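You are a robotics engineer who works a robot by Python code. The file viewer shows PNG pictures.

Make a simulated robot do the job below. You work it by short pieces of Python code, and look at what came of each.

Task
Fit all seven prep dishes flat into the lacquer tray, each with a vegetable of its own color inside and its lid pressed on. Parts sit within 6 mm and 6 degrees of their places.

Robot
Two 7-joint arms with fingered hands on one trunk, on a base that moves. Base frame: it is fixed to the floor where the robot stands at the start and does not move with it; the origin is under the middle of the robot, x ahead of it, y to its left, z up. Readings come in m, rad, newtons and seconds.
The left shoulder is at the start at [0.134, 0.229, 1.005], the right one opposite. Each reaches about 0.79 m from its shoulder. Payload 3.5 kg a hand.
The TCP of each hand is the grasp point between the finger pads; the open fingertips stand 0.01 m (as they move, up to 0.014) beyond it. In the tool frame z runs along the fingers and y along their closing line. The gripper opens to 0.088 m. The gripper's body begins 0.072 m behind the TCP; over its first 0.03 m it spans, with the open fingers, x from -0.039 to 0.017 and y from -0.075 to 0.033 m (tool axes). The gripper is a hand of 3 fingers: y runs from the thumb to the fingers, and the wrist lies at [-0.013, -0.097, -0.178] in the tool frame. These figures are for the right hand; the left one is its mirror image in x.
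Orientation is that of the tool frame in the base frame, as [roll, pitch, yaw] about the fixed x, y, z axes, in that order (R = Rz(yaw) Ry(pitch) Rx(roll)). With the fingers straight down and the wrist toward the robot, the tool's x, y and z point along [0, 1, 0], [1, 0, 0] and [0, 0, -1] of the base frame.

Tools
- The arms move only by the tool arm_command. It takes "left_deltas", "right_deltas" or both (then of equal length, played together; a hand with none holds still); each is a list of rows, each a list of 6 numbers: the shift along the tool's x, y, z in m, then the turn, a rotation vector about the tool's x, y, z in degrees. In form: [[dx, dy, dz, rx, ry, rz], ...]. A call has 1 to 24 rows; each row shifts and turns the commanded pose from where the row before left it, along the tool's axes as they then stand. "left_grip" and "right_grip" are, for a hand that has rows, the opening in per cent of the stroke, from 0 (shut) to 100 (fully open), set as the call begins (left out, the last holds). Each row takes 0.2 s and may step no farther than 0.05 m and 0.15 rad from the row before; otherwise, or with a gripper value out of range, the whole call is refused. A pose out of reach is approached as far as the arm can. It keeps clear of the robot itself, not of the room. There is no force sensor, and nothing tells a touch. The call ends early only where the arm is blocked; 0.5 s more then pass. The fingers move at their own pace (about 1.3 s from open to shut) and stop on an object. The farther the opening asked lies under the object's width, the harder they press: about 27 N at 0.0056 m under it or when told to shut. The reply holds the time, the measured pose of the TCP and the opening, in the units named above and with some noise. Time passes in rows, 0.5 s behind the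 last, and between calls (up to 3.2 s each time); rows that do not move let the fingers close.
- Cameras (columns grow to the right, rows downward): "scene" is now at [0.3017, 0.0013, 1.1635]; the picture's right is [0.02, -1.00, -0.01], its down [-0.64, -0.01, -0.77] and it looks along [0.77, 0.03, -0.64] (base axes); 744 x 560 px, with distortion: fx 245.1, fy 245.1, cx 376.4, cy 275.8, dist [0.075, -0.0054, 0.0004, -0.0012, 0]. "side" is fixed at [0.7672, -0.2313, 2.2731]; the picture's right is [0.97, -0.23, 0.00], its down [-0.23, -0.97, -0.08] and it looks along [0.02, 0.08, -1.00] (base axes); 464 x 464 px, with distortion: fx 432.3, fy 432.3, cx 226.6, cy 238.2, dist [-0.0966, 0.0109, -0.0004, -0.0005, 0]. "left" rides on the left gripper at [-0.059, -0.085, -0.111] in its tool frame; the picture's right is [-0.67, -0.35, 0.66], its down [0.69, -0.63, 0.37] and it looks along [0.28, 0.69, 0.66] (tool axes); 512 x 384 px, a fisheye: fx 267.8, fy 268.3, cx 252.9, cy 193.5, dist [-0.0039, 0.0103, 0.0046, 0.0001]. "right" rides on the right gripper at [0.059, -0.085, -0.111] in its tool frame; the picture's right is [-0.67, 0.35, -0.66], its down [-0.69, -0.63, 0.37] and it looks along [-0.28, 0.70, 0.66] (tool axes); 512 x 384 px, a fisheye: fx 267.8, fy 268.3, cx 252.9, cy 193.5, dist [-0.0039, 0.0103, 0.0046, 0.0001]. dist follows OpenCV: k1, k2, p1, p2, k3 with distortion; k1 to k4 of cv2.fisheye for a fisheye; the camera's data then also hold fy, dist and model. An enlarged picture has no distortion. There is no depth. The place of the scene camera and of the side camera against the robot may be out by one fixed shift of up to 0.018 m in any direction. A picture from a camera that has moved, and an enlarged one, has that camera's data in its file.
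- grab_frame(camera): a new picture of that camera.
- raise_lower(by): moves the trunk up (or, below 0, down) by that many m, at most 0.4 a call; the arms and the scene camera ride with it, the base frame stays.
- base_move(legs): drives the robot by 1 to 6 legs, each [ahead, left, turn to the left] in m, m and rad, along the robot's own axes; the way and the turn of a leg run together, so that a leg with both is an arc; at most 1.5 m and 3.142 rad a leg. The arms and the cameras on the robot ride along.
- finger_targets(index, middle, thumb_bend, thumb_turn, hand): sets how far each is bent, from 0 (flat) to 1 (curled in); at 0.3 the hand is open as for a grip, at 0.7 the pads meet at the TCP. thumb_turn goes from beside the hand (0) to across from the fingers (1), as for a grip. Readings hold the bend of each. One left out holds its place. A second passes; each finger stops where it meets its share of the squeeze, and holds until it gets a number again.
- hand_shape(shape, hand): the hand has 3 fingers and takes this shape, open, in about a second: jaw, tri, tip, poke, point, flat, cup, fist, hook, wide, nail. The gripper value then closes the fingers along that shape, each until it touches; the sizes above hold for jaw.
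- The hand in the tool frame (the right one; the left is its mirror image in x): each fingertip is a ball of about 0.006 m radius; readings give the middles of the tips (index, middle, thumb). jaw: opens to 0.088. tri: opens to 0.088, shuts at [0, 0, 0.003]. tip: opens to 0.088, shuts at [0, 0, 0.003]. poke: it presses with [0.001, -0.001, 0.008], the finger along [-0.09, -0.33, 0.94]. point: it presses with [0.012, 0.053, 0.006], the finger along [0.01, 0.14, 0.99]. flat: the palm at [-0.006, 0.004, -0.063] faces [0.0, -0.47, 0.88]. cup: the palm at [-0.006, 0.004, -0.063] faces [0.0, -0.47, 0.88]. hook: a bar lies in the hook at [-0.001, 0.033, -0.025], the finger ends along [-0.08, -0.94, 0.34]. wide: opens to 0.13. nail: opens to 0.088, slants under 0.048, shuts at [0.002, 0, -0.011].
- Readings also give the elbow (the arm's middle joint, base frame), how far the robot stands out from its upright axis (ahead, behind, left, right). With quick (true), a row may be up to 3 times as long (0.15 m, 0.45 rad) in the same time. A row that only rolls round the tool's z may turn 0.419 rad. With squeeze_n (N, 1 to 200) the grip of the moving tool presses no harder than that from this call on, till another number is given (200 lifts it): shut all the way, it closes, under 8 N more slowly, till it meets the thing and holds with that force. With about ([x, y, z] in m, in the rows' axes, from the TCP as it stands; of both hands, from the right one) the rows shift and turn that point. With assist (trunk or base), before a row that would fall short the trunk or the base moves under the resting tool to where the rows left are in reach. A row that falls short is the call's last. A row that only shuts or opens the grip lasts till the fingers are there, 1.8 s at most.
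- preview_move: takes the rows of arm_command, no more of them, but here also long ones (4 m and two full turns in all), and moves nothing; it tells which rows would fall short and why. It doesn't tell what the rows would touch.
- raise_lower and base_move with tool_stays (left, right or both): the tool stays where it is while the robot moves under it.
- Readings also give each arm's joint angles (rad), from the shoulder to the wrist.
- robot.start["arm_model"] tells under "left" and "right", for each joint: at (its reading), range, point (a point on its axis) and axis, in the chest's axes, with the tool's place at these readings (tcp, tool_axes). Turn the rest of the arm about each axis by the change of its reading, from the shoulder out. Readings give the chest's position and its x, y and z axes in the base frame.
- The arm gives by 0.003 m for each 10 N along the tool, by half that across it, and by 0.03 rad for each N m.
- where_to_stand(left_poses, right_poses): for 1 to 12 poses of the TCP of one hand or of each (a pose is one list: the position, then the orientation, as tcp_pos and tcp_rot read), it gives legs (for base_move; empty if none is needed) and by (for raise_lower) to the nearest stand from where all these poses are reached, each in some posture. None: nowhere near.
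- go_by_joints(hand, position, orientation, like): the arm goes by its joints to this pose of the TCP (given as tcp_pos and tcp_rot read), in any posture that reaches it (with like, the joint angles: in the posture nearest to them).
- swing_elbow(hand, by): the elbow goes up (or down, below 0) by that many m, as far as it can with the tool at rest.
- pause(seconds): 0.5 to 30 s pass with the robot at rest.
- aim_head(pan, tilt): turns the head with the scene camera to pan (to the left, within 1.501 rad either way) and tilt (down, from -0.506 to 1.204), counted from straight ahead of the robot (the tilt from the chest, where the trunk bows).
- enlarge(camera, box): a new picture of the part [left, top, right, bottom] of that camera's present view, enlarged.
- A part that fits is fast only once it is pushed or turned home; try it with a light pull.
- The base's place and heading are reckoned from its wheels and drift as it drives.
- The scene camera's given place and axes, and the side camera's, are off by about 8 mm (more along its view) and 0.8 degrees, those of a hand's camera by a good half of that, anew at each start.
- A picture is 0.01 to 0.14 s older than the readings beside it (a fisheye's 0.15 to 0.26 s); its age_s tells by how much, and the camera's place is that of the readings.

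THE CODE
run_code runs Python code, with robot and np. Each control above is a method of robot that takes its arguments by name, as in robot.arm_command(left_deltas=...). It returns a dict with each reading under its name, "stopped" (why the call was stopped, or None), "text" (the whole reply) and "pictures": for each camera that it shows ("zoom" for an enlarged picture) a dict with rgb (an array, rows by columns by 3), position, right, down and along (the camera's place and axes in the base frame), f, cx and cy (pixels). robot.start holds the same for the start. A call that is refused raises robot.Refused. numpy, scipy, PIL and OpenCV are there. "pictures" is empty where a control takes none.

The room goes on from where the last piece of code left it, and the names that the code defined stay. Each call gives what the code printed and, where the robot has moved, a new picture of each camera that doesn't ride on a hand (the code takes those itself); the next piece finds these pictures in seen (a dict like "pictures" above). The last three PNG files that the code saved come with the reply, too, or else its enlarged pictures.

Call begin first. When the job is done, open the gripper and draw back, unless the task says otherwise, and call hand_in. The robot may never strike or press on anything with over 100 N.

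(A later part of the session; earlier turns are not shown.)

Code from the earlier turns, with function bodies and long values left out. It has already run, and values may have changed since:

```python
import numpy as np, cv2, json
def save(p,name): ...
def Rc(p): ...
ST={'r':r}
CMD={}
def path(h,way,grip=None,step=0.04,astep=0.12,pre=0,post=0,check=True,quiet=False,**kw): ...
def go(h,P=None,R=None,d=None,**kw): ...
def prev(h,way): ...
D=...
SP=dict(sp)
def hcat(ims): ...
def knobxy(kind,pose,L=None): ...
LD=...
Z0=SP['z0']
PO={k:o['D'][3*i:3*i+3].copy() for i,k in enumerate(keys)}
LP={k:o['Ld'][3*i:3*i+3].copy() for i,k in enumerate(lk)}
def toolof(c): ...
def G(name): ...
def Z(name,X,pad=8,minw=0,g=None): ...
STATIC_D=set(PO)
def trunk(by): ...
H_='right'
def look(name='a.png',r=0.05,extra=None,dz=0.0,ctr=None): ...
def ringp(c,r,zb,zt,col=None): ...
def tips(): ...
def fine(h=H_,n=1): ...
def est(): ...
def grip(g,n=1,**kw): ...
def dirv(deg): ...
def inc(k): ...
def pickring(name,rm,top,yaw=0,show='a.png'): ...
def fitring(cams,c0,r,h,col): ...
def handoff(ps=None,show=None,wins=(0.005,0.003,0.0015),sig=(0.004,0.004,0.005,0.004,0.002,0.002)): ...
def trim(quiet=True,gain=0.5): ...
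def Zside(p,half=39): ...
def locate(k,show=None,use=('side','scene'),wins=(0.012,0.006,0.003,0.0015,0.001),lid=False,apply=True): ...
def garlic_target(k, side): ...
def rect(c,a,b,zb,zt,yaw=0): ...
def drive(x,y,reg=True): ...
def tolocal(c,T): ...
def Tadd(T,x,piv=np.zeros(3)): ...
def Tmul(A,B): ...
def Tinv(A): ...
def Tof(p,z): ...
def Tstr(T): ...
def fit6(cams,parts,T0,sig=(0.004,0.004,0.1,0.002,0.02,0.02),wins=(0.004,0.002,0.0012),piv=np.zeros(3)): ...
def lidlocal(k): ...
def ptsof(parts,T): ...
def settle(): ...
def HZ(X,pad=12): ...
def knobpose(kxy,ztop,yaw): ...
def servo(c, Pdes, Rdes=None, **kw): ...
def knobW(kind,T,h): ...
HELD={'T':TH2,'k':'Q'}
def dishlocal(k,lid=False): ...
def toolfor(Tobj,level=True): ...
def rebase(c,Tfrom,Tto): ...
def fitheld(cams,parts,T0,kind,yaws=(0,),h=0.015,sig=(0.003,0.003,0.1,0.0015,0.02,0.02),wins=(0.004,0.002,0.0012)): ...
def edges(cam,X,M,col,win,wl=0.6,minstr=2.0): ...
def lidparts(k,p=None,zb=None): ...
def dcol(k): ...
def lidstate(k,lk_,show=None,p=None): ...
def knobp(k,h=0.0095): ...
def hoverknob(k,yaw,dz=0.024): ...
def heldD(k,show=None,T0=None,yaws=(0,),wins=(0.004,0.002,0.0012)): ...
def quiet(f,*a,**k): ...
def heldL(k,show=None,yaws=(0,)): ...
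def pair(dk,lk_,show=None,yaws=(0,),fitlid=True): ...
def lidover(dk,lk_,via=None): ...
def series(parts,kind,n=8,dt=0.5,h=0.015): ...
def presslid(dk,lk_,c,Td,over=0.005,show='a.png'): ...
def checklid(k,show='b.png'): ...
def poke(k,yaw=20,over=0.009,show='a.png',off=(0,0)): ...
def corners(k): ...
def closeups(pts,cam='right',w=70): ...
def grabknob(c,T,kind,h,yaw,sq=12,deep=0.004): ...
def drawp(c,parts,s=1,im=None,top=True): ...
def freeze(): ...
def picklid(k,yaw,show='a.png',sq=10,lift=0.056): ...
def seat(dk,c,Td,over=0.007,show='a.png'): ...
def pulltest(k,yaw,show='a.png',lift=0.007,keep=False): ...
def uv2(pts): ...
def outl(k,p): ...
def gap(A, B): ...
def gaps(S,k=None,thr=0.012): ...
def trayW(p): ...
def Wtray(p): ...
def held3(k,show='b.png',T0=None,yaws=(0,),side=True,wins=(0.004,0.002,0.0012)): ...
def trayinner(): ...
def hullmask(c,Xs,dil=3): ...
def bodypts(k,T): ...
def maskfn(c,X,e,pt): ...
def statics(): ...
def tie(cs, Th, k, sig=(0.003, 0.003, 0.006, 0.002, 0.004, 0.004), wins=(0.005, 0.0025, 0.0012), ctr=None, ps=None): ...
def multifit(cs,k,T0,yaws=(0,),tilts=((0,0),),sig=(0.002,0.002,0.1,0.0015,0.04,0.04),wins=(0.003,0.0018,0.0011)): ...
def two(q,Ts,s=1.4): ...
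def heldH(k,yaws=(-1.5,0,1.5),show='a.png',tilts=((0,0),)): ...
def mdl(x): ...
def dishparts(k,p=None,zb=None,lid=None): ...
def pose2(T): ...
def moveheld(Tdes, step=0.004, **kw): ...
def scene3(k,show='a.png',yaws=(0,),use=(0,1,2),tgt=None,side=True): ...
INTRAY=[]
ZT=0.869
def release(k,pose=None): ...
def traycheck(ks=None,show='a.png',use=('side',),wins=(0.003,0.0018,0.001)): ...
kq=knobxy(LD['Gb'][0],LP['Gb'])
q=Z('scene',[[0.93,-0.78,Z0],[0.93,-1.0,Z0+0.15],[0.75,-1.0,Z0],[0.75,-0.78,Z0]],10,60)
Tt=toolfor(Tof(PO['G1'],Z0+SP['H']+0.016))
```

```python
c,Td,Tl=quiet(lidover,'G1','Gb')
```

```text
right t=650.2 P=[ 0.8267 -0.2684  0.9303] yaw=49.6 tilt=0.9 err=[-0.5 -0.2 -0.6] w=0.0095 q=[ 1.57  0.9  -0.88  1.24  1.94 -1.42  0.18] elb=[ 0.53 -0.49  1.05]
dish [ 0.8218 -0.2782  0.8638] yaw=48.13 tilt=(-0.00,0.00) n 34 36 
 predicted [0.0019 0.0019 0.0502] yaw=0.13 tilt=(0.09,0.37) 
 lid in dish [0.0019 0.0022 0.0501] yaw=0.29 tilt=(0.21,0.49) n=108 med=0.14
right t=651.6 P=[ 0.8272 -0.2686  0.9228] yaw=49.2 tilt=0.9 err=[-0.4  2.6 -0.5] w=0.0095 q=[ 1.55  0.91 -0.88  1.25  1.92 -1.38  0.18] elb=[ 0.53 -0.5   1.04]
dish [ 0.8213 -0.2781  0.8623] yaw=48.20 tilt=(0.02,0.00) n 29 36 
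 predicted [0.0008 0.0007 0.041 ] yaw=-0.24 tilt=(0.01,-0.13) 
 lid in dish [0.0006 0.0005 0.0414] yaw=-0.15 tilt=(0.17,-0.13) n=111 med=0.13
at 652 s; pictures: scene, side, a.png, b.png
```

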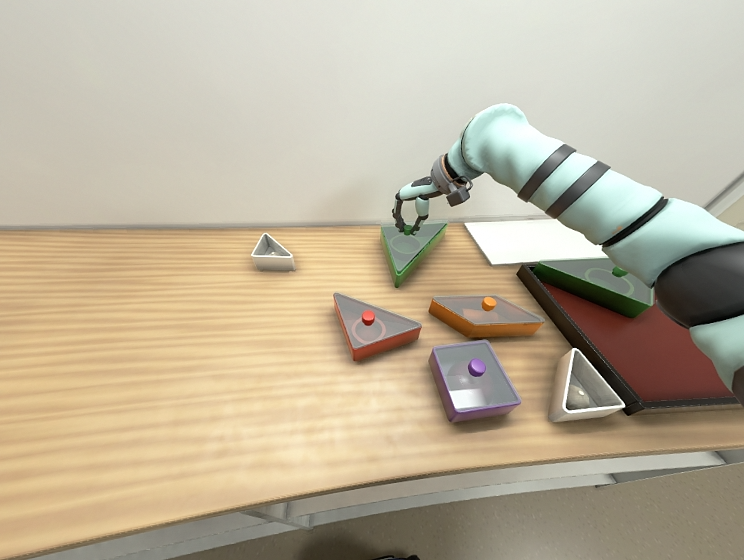

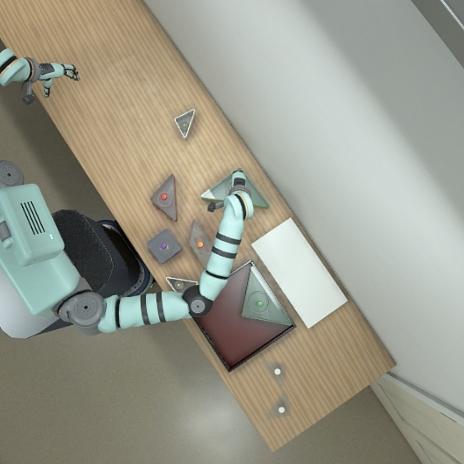

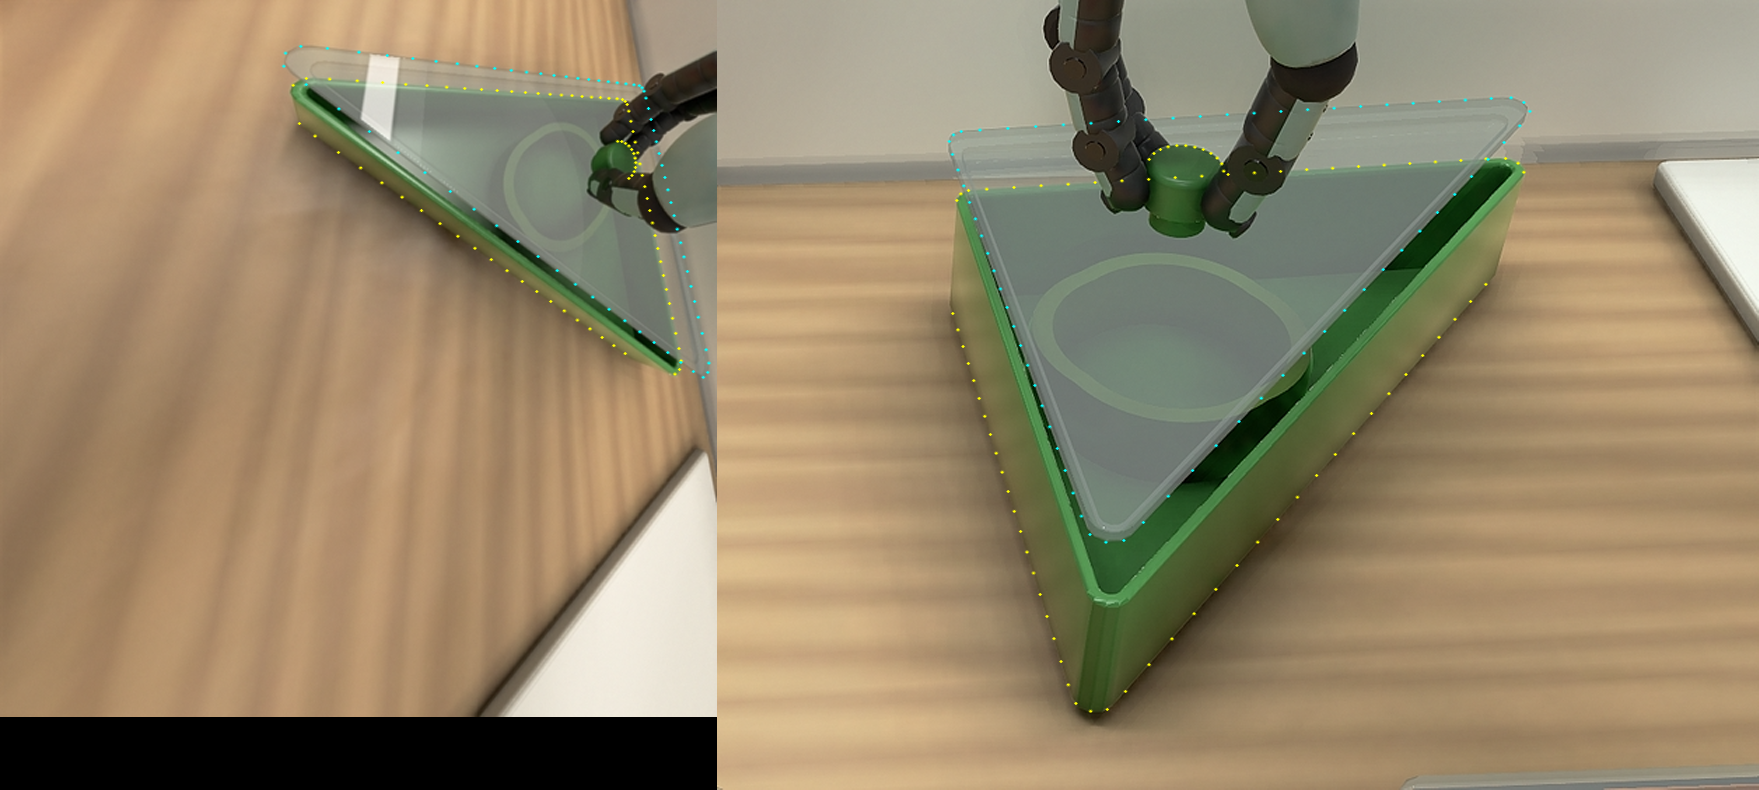

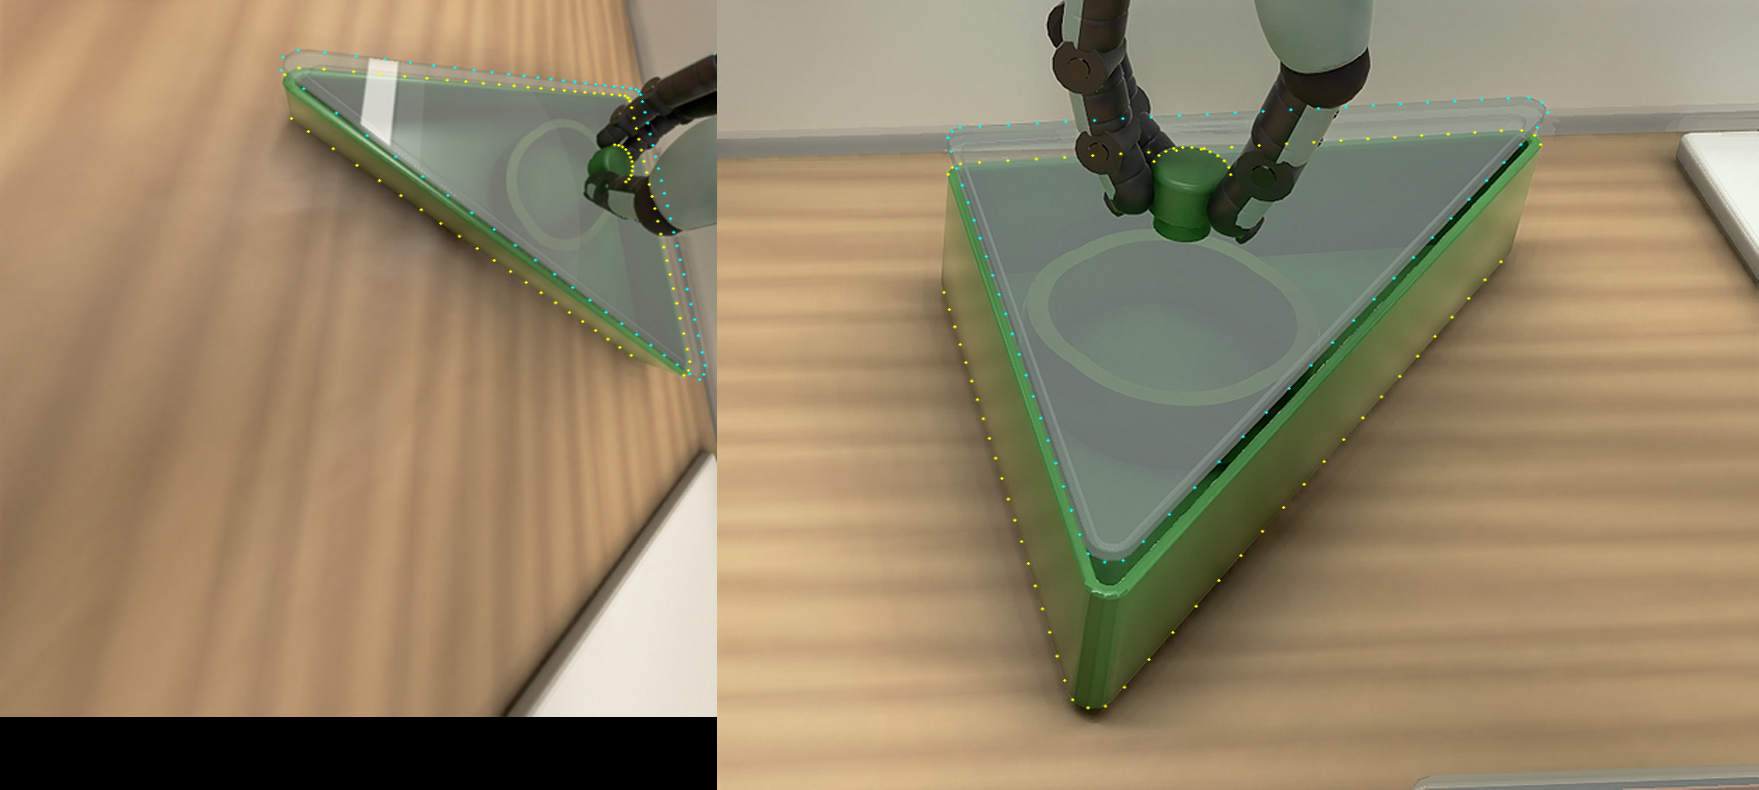

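```python
quiet(seat,'G1',c,Td,over=0.008)
look('b.png',r=0.12,ctr=np.r_[PO['G1'][:2],Z0+0.03]);
quiet(locate,'G1',wins=(0.003,0.002,0.001))
```

```text
give 5.8 mm -> about 19 N
grip 38 w 0.0335 tips [[0.0069, 0.0216, 0.0029], [-0.0069, 0.0222, 0.0032], [0.0006, -0.0242, 0.0035]]
locate G1 [ 0.8228 -0.2776] 47.93 deg moved [ 1.2 -0.7] -0.31 n=164 med=0.23
at 660 s; pictures: scene, side, a.png, b.png
```

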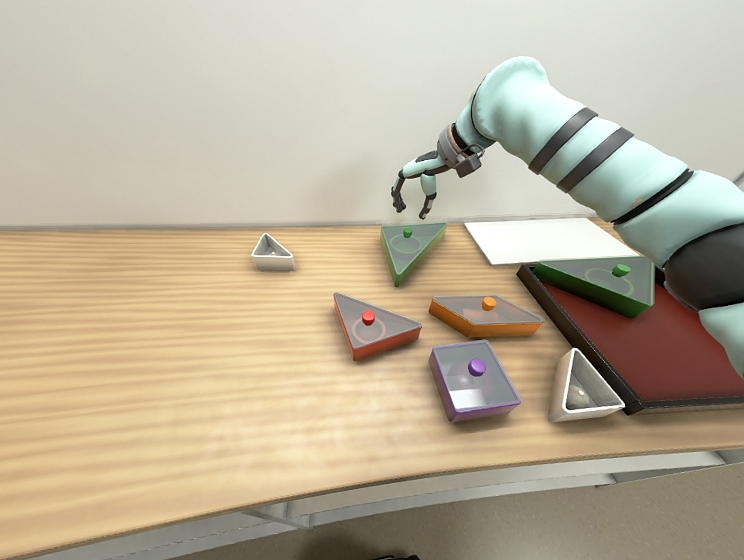

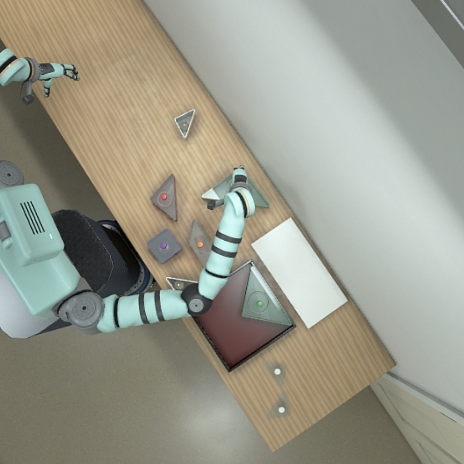

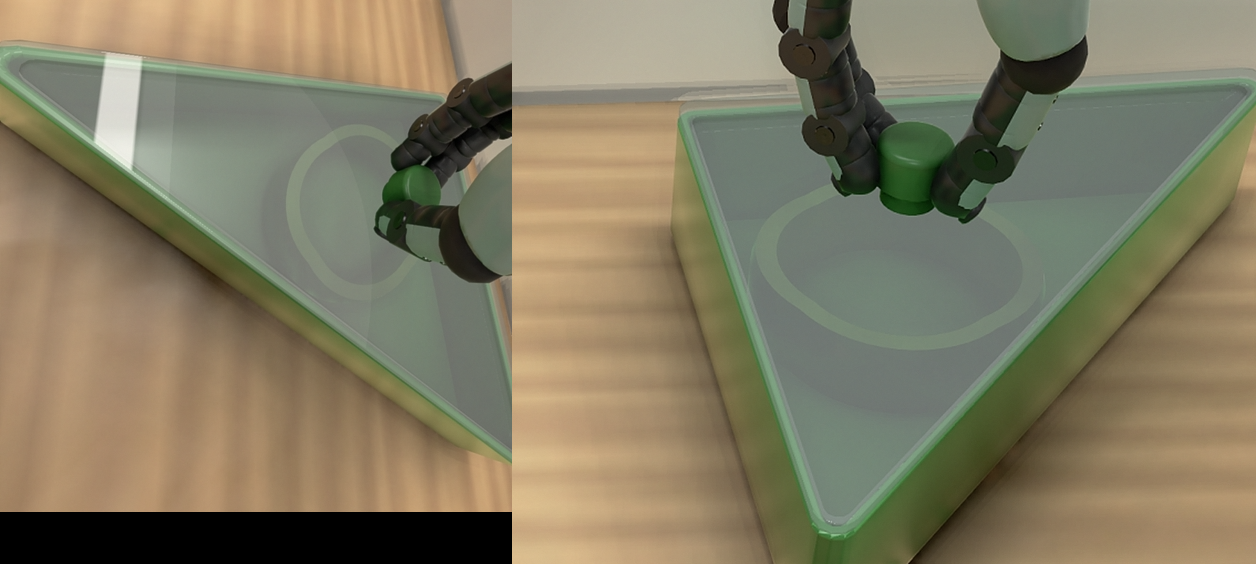

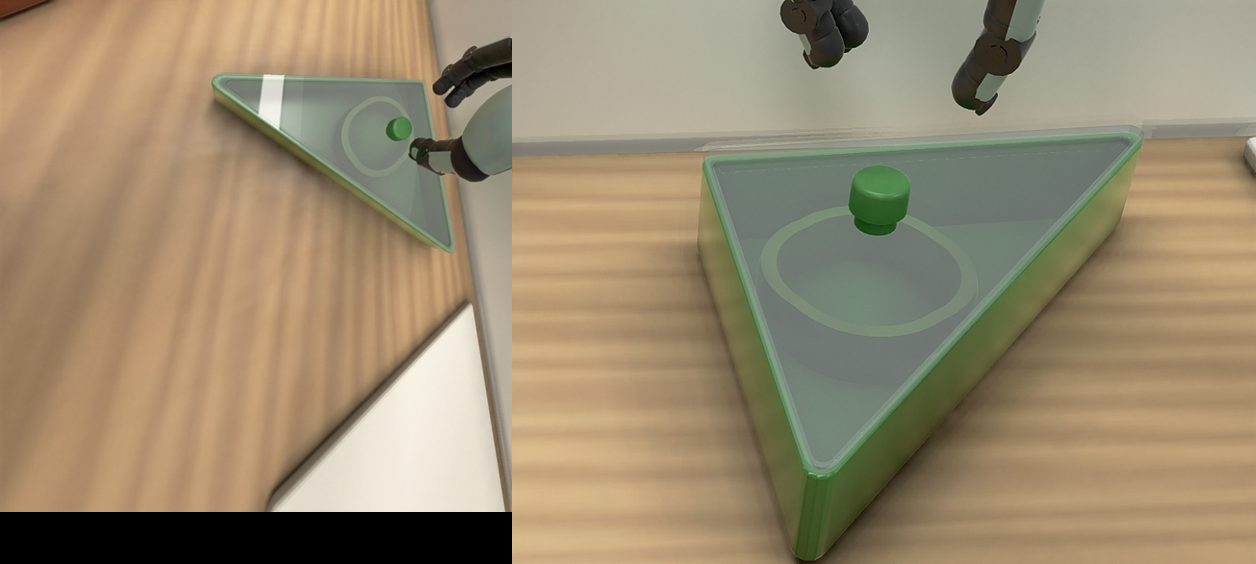

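```python
quiet(pulltest,'G1',15,lift=0.012)
c,T=heldH('G1',show='b.png')
```

```text
right t=664.8 P=[ 0.8299 -0.2706  0.9113] yaw=14.7 tilt=0.1 err=[-0.3  0.7  1.3] w=0.036 q=[ 1.62  0.96 -1.09  1.44  1.57 -1.36  1.04] elb=[ 0.53 -0.5   1.06]
grip 0 w 0.0179 tips [[0.0077, 0.0142, 0.0027], [-0.007, 0.0118, 0.0037], [-0.0005, -0.0168, 0.0028]]
freeze fingers [0.66, 0.65, 0.63, 1.0] [[0.0079, 0.01, 0.0035], [-0.0081, 0.0116, 0.0032], [0.0016, -0.0129, 0.0015]]
held [ 0.8227 -0.2775  0.8697] yaw=46.50 tilt=(0.14,1.41) 48/55 change [ 0.0005  0.0013 -0.0018] yaw=-1.13 tilt=(1.20,0.80) knob in tool [-0.0008 -0.0002  0.0023]
at 671 s; pictures: scene, side, a.png, b.png
```

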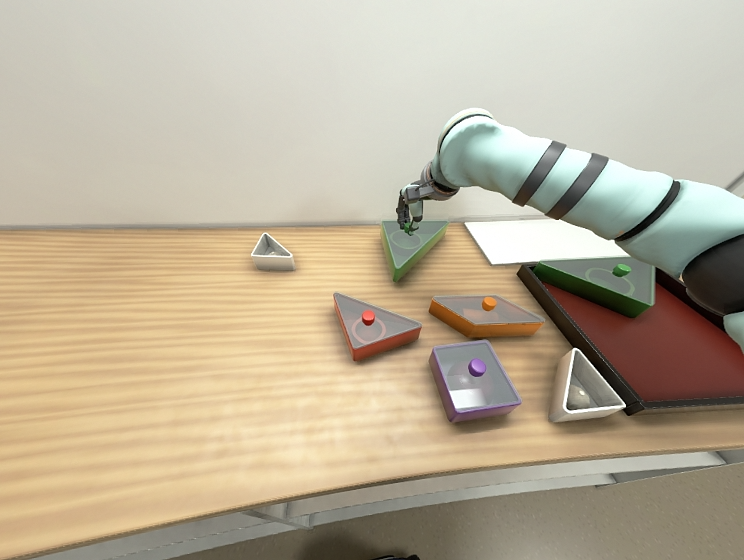

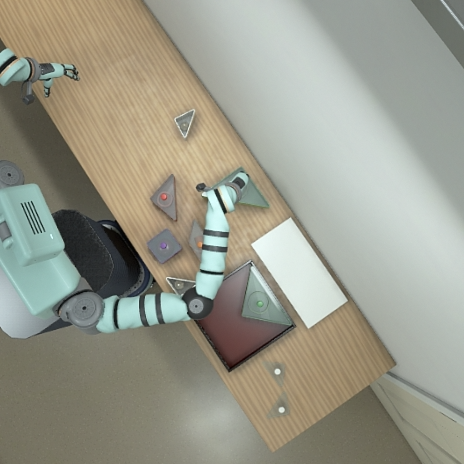

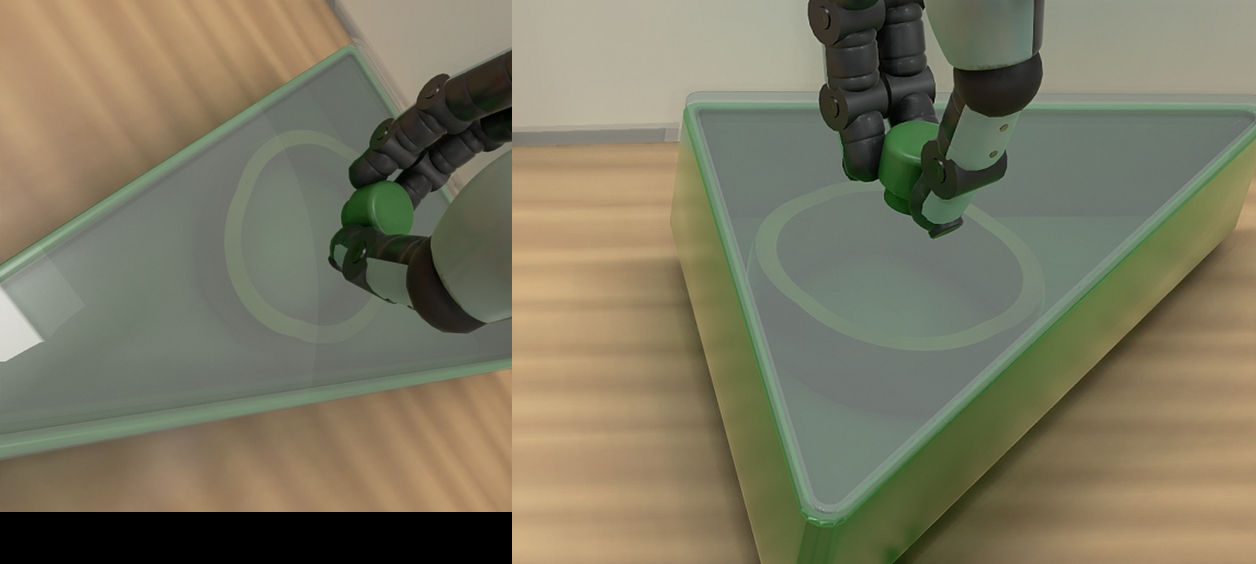

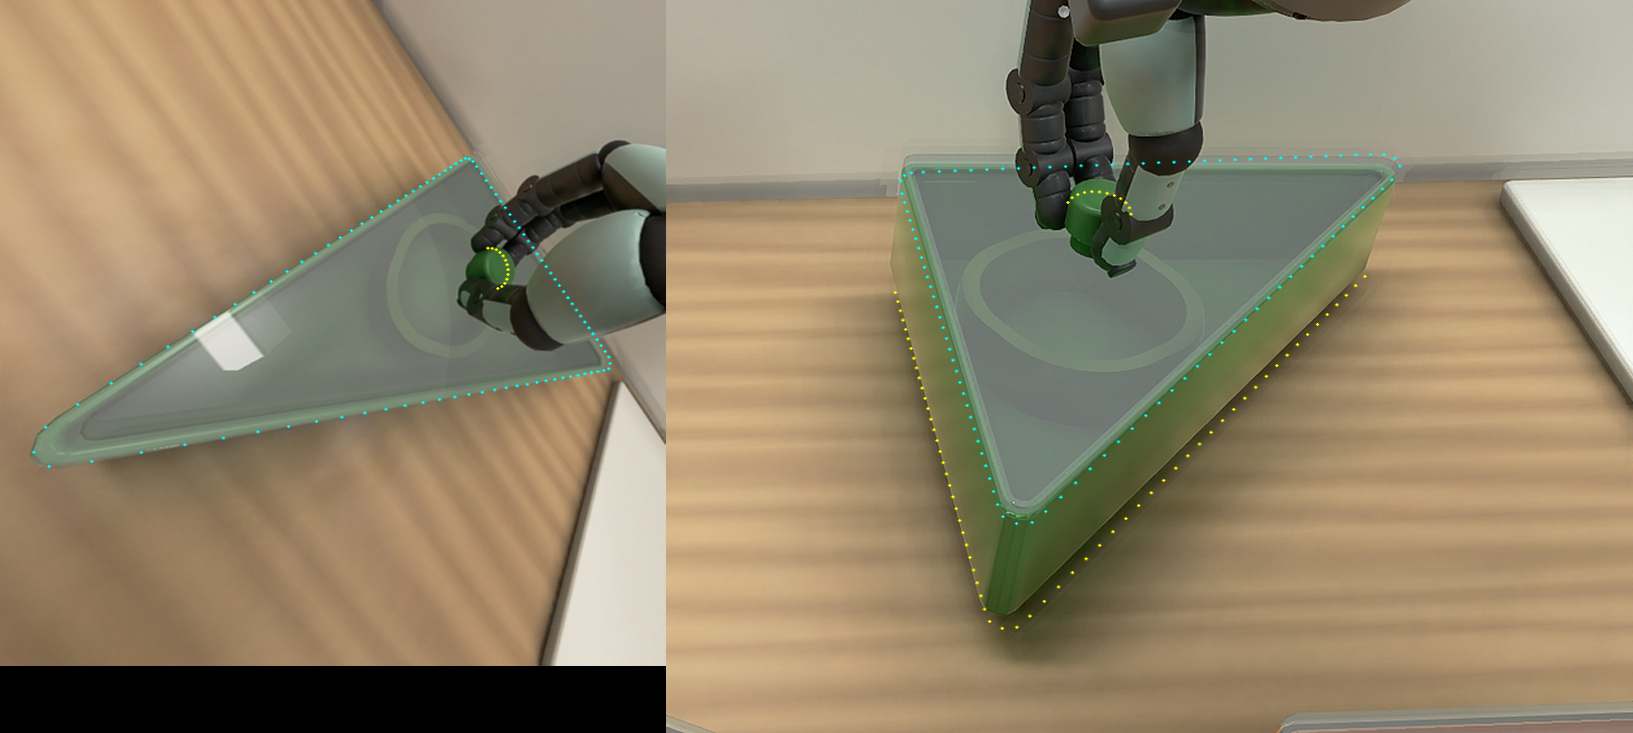

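```python
STATIC_D.discard('G1')
go(H_,d=[0,0,0.025],step=0.005,quiet=True); settle()
c,T=heldH('G1',yaws=(0,),show=None)
assert knobW('L',HELD['T'],0.049)[2]<0.0035
go(H_,d=[-0.01,0,0.05],step=0.007,quiet=True)
go(H_,[0.70,-0.30,1.0],15,step=0.012,quiet=True)
drive(0.06,-0.49)
c,T=heldH('G1',yaws=(-1,1))
pw=trayW(np.array([-0.003,-0.076,np.pi/2]))
Tt=toolfor(Tof(pw,ZT+0.045)); print(Tt[0]); print(prev(H_,[(np.r_[Tt[0][:2],1.0],Tt[1]),Tt,(Tt[0]-[0,0,0.05],Tt[1])]))
```

```text
held [ 0.8233 -0.2778  0.8957] yaw=46.46 tilt=(0.64,1.23) 40/46 change [ 0.0002  0.0002 -0.0003] yaw=-0.06 tilt=(0.14,-0.41) knob in tool [-0.0008 -0.0004  0.0025]
register scene d(mm,mrad)= [-1.2 -9.5 -1.1 -0.1  0.7  0.3] n=2204 med=0.46
base [ 0.0605 -0.4918  0.0241]
held [ 0.6124 -0.6696  0.949 ] yaw=46.51 tilt=(2.87,3.00) 37/47 change [ 0.0007  0.0011 -0.0003] yaw=-0.06 tilt=(2.84,-0.40) knob in tool [-0.0018  0.0006  0.0029]
[ 0.6014 -0.6766  0.9657]
every row is in reach
right fingertips at the last pose, as now bent (base frame): [[0.811, -0.374, 0.913], [0.827, -0.374, 0.914], [0.814, -0.397, 0.914]]
at 681 s; pictures: scene, side, a.png
```

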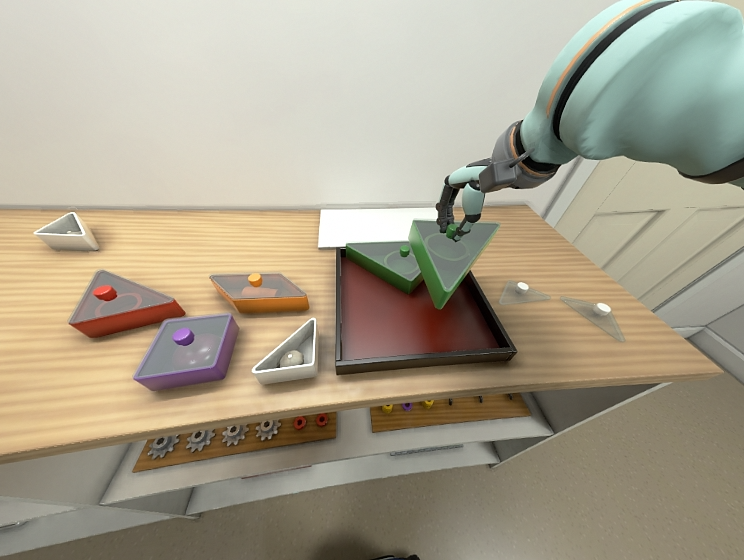

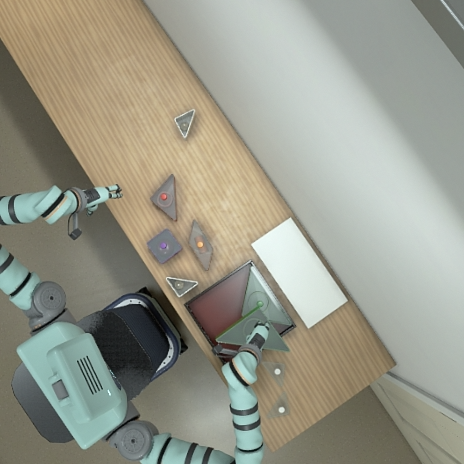

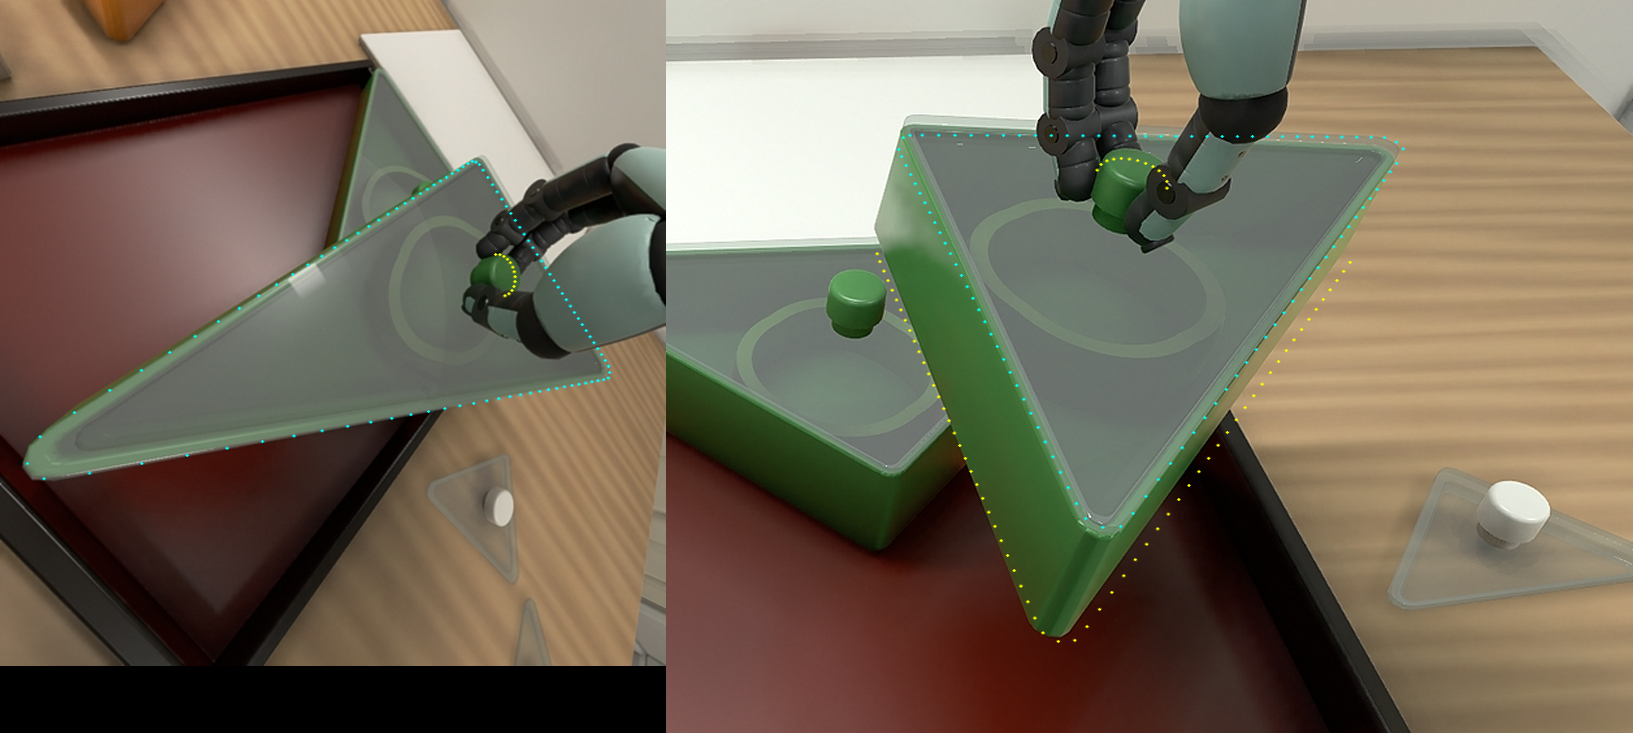

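```python
def scene3(k,show='a.png',yaws=(0,),use=(0,1,2),side=True,tilts=((0,0),),dz=(0,),wins=(0.003,0.0018,0.0011)):
    g=G(H_); T0=Tmul(toolof(g),HELD['T']); ps=dishlocal(k,True); X=ptsof(ps,T0)
    c=HZ(X,30); s=G('scene'); c2=Z('scene',X,24,90); zs=Zside(T0[0]+[0,0,0.03],46)
    ct,gt=tie([c,g],T0,k); c2t,st=tie([c2,s],T0,k)
    M=Tmul((ct['position'],Rc(ct)),Tinv((c['position'],Rc(c))))
    T0t=Tmul(M,T0); cs=[ct,c2t,zs]; o=[]
    for d in dz: o+=multifit([cs[i] for i in use],k,(T0t[0]+[0,0,d],T0t[1]),yaws,tilts,sig=(0.002,0.002,0.04,0.002,0.04,0.04),wins=wins)
    o=max(o,key=lambda a:a[0]); T=o[2]
    print('pred',Tstr(T0t),'\nfit ',Tstr(T),'%.0f/%d'%o[:2])
    HELD['T']=Tmul(Tinv(Tmul(M,toolof(c))),T); ST['cs']=cs; ST['tool']=Tmul(M,toolof(c))
    p=Wtray(pose2(T)); S={j:Wtray(PO[j]) for j in INTRAY}; S[k]=p
    print('in tray',(p[:2]*1000).round(1),'%.2f'%np.degrees(p[2]),'above floor %.1f'%((T[0][2]-ZT)*1000),gaps(S,k),'knob in tool',knobW(D[k][0],HELD['T'],0.049).round(4))
    if show:
        ims=[drawp(q,statics(),1.2,drawp(tolocal(q,T),ps,1.2)) for q in cs[:2]]
        save(hcat(ims),show)
        if side: save(drawp(zs,statics(),1.8,drawp(tolocal(zs,T),ps,1.8)),'s_'+show)
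    return T
T=scene3('G1',tilts=((0,0),(0,-3),(2,-3),(-2,0),(2,0)),dz=(0.003,),wins=(0.005,0.003,0.0018,0.0011),side=False)
```

```text
tie right [ 0.8  0.1 -0.1 -0.5  0.9 -2. ] sd [0.3 0.3 0.7 0.3 2.2 2.4] n=387 med=0.31
 tie scene [ 0.  -0.2  0.2 -0.7  0.8  3.3] sd [0.2 0.1 0.6 0.2 0.6 1.3] n=888 med=0.58
pred [ 0.6131 -0.6695  0.9485] yaw=46.51 tilt=(2.92,2.89) 
fit  [ 0.6144 -0.6673  0.9505] yaw=46.52 tilt=(5.77,0.57) 113/275
in tray [  8.  -56.5] 46.82 above floor 81.5 {'G1|right': -37.7, 'G1|G2': -41.5} knob in tool [-0.0018 -0.0001  0.0003]
at 681 s; pictures: a.png
```

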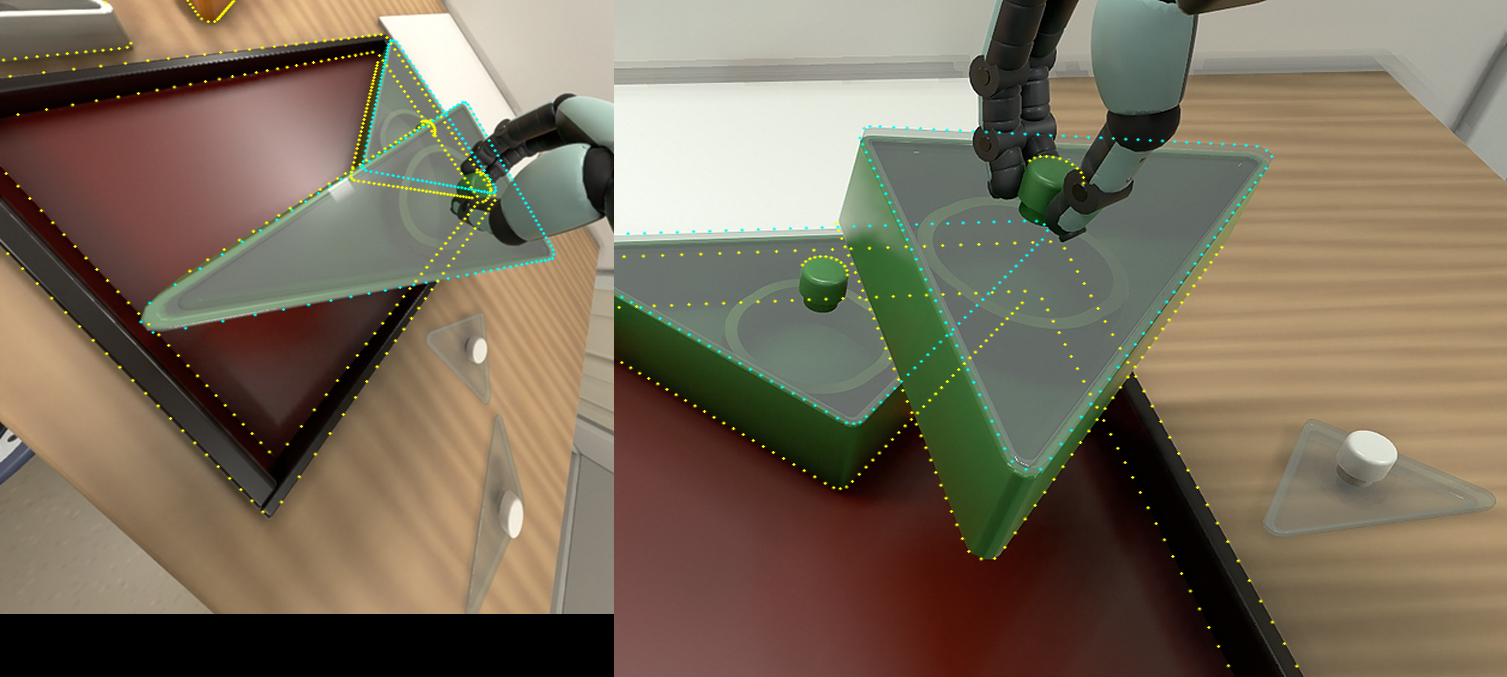

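```python
Tt=toolfor(Tof(pw,0.9505)); P,R=ST['tool']; C=CMD[H_]
path(H_,[(C[0]+(Tt[0]-P),Tt[1]@R.T@C[1])],step=0.01,astep=0.05); ST['tool']=Tt
moveheld(Tof(pw,ZT+0.052),step=0.008); settle()
T=scene3('G1',tilts=((0,0),(2,0),(2,2),(-2,0)),wins=(0.004,0.002,0.0011))
```

```text
right t=684.1 P=[ 0.6015 -0.6774  1.0001] yaw=57.7 tilt=5.6 err=[ 1.2 -3.   0.7] w=0.009 q=[ 1.53  1.39 -0.81  1.91  2.16 -1.44  0.33] elb=[ 0.36 -0.96  1.1 ]
 tie right [-0.7 -2.1  0.3  2.5 -1.7 -5.3] sd [0.2 0.4 0.9 0.6 1.8 2. ] n=509 med=0.47
 tie scene [ 1.  -0.6  5.4 -2.1  7.7 -0.7] sd [0.2 0.1 0.6 0.3 0.7 1.5] n=856 med=0.44
pred [ 0.6033 -0.6888  0.9231] yaw=89.63 tilt=(0.04,-0.18) 
fit  [ 0.6034 -0.6851  0.9199] yaw=89.43 tilt=(1.59,0.48) 180/332
in tray [ -3.  -74.4] 89.73 above floor 50.9 {'G1|near': 7.2, 'G1|right': 6.9, 'G1|G2': -0.4} knob in tool [-0.0008  0.0023  0.0032]
at 686 s; pictures: scene, side, a.png, s_a.png
```

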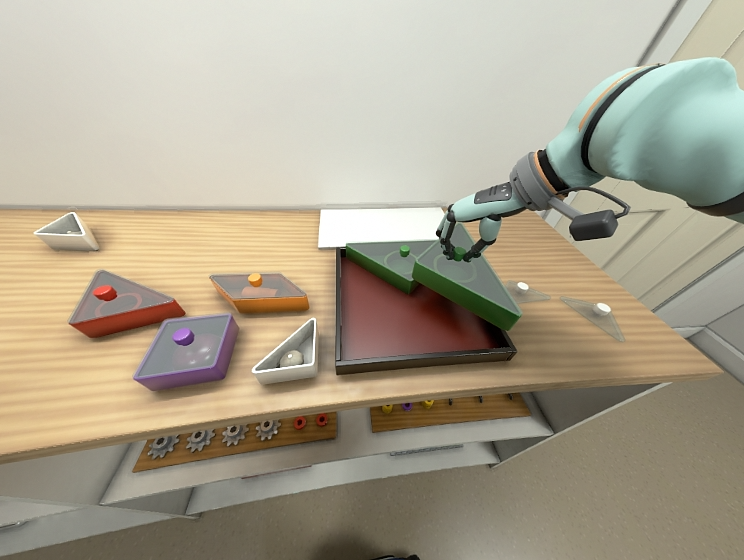

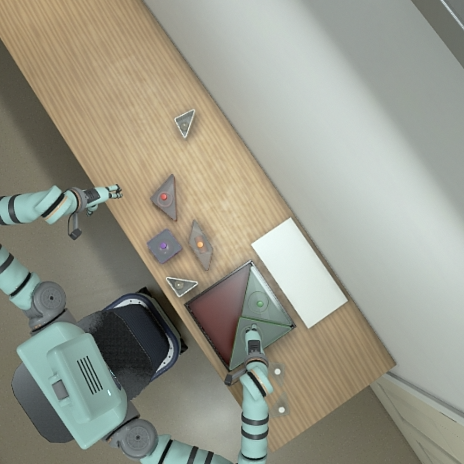

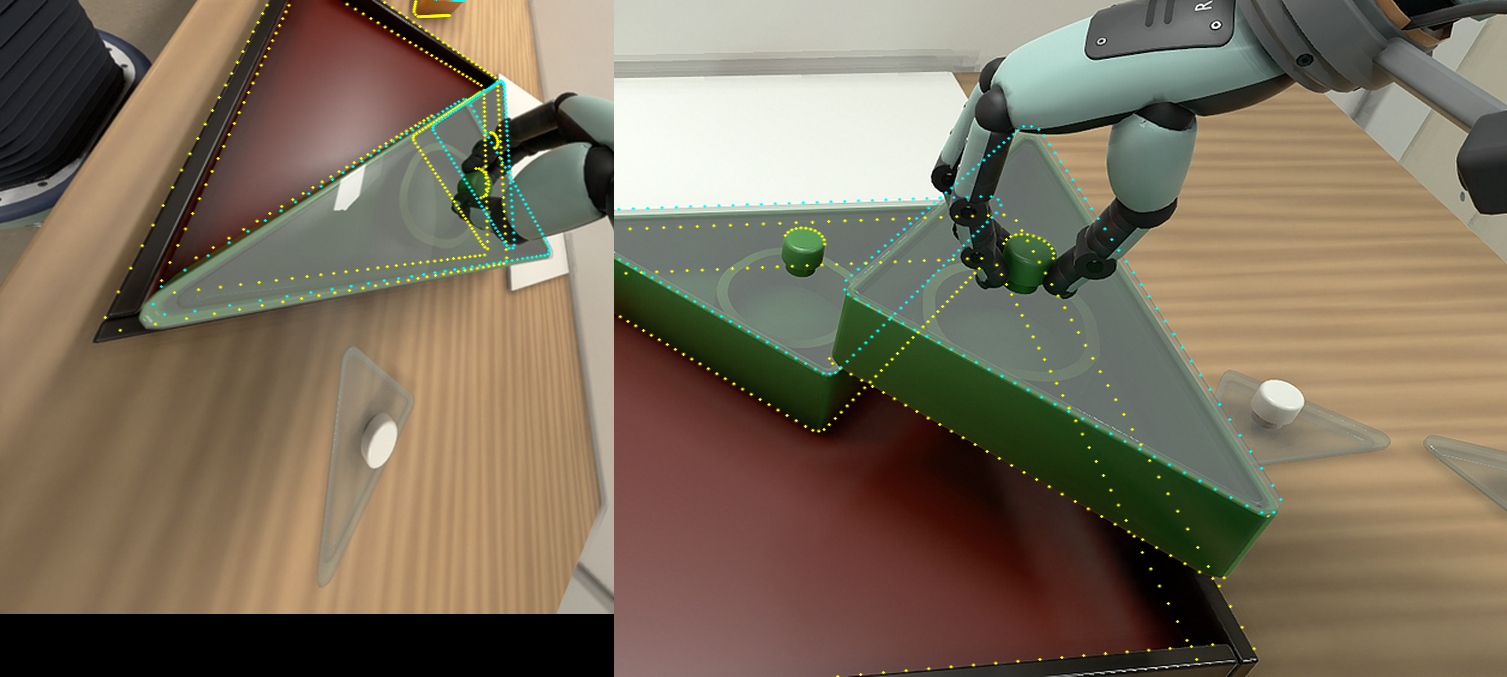

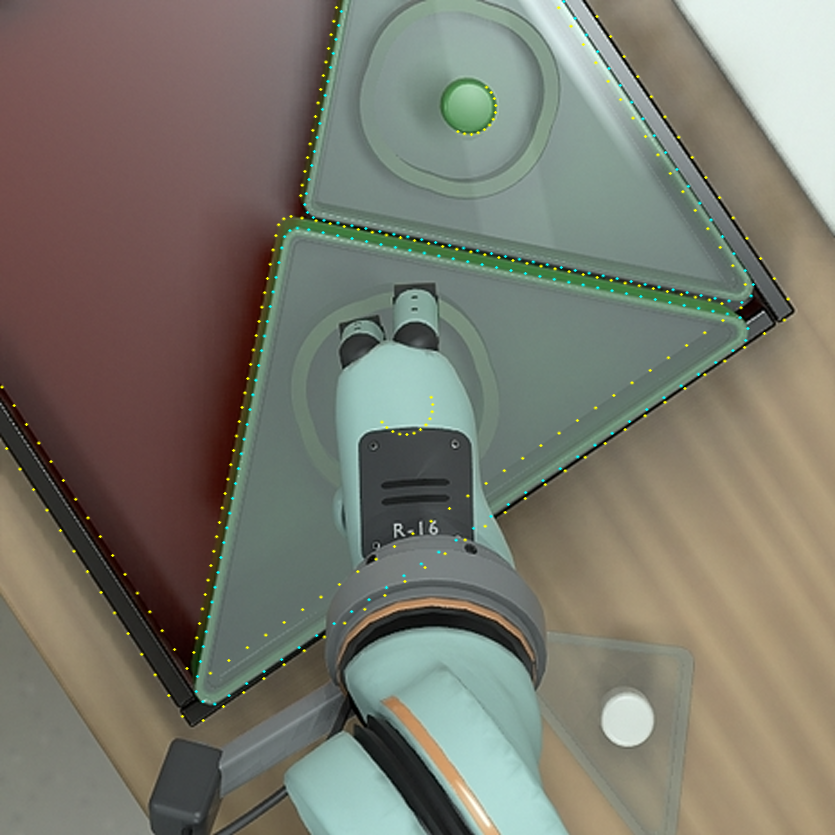

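```python
pw=trayW(np.array([-0.005,-0.0778,np.pi/2]))
moveheld(Tof(pw,ZT+0.044),step=0.004); settle()
T=scene3('G1',show='a.png')
```

```text
tie right [ 0.9  2.2 -5.5 -3.  -0.2 -6.2] sd [0.1 0.2 0.7 0.4 2.1 1.9] n=478 med=0.42
 tie scene [ 1.2 -0.4  5.5 -2.3  7.8 -1.1] sd [0.2 0.1 0.6 0.3 0.8 1.6] n=869 med=0.43
pred [ 0.6006 -0.6842  0.909 ] yaw=89.69 tilt=(0.06,0.05) 
fit  [ 0.6009 -0.6883  0.909 ] yaw=89.81 tilt=(-1.67,-1.86) 113/238
in tray [ -5.4 -77.6] 90.11 above floor 40.0 {'G1|near': 5.0, 'G1|right': 4.0, 'G1|G2': 3.5} knob in tool [-0.001  -0.0006  0.0036]
at 687 s; pictures: scene, side, a.png, s_a.png
```

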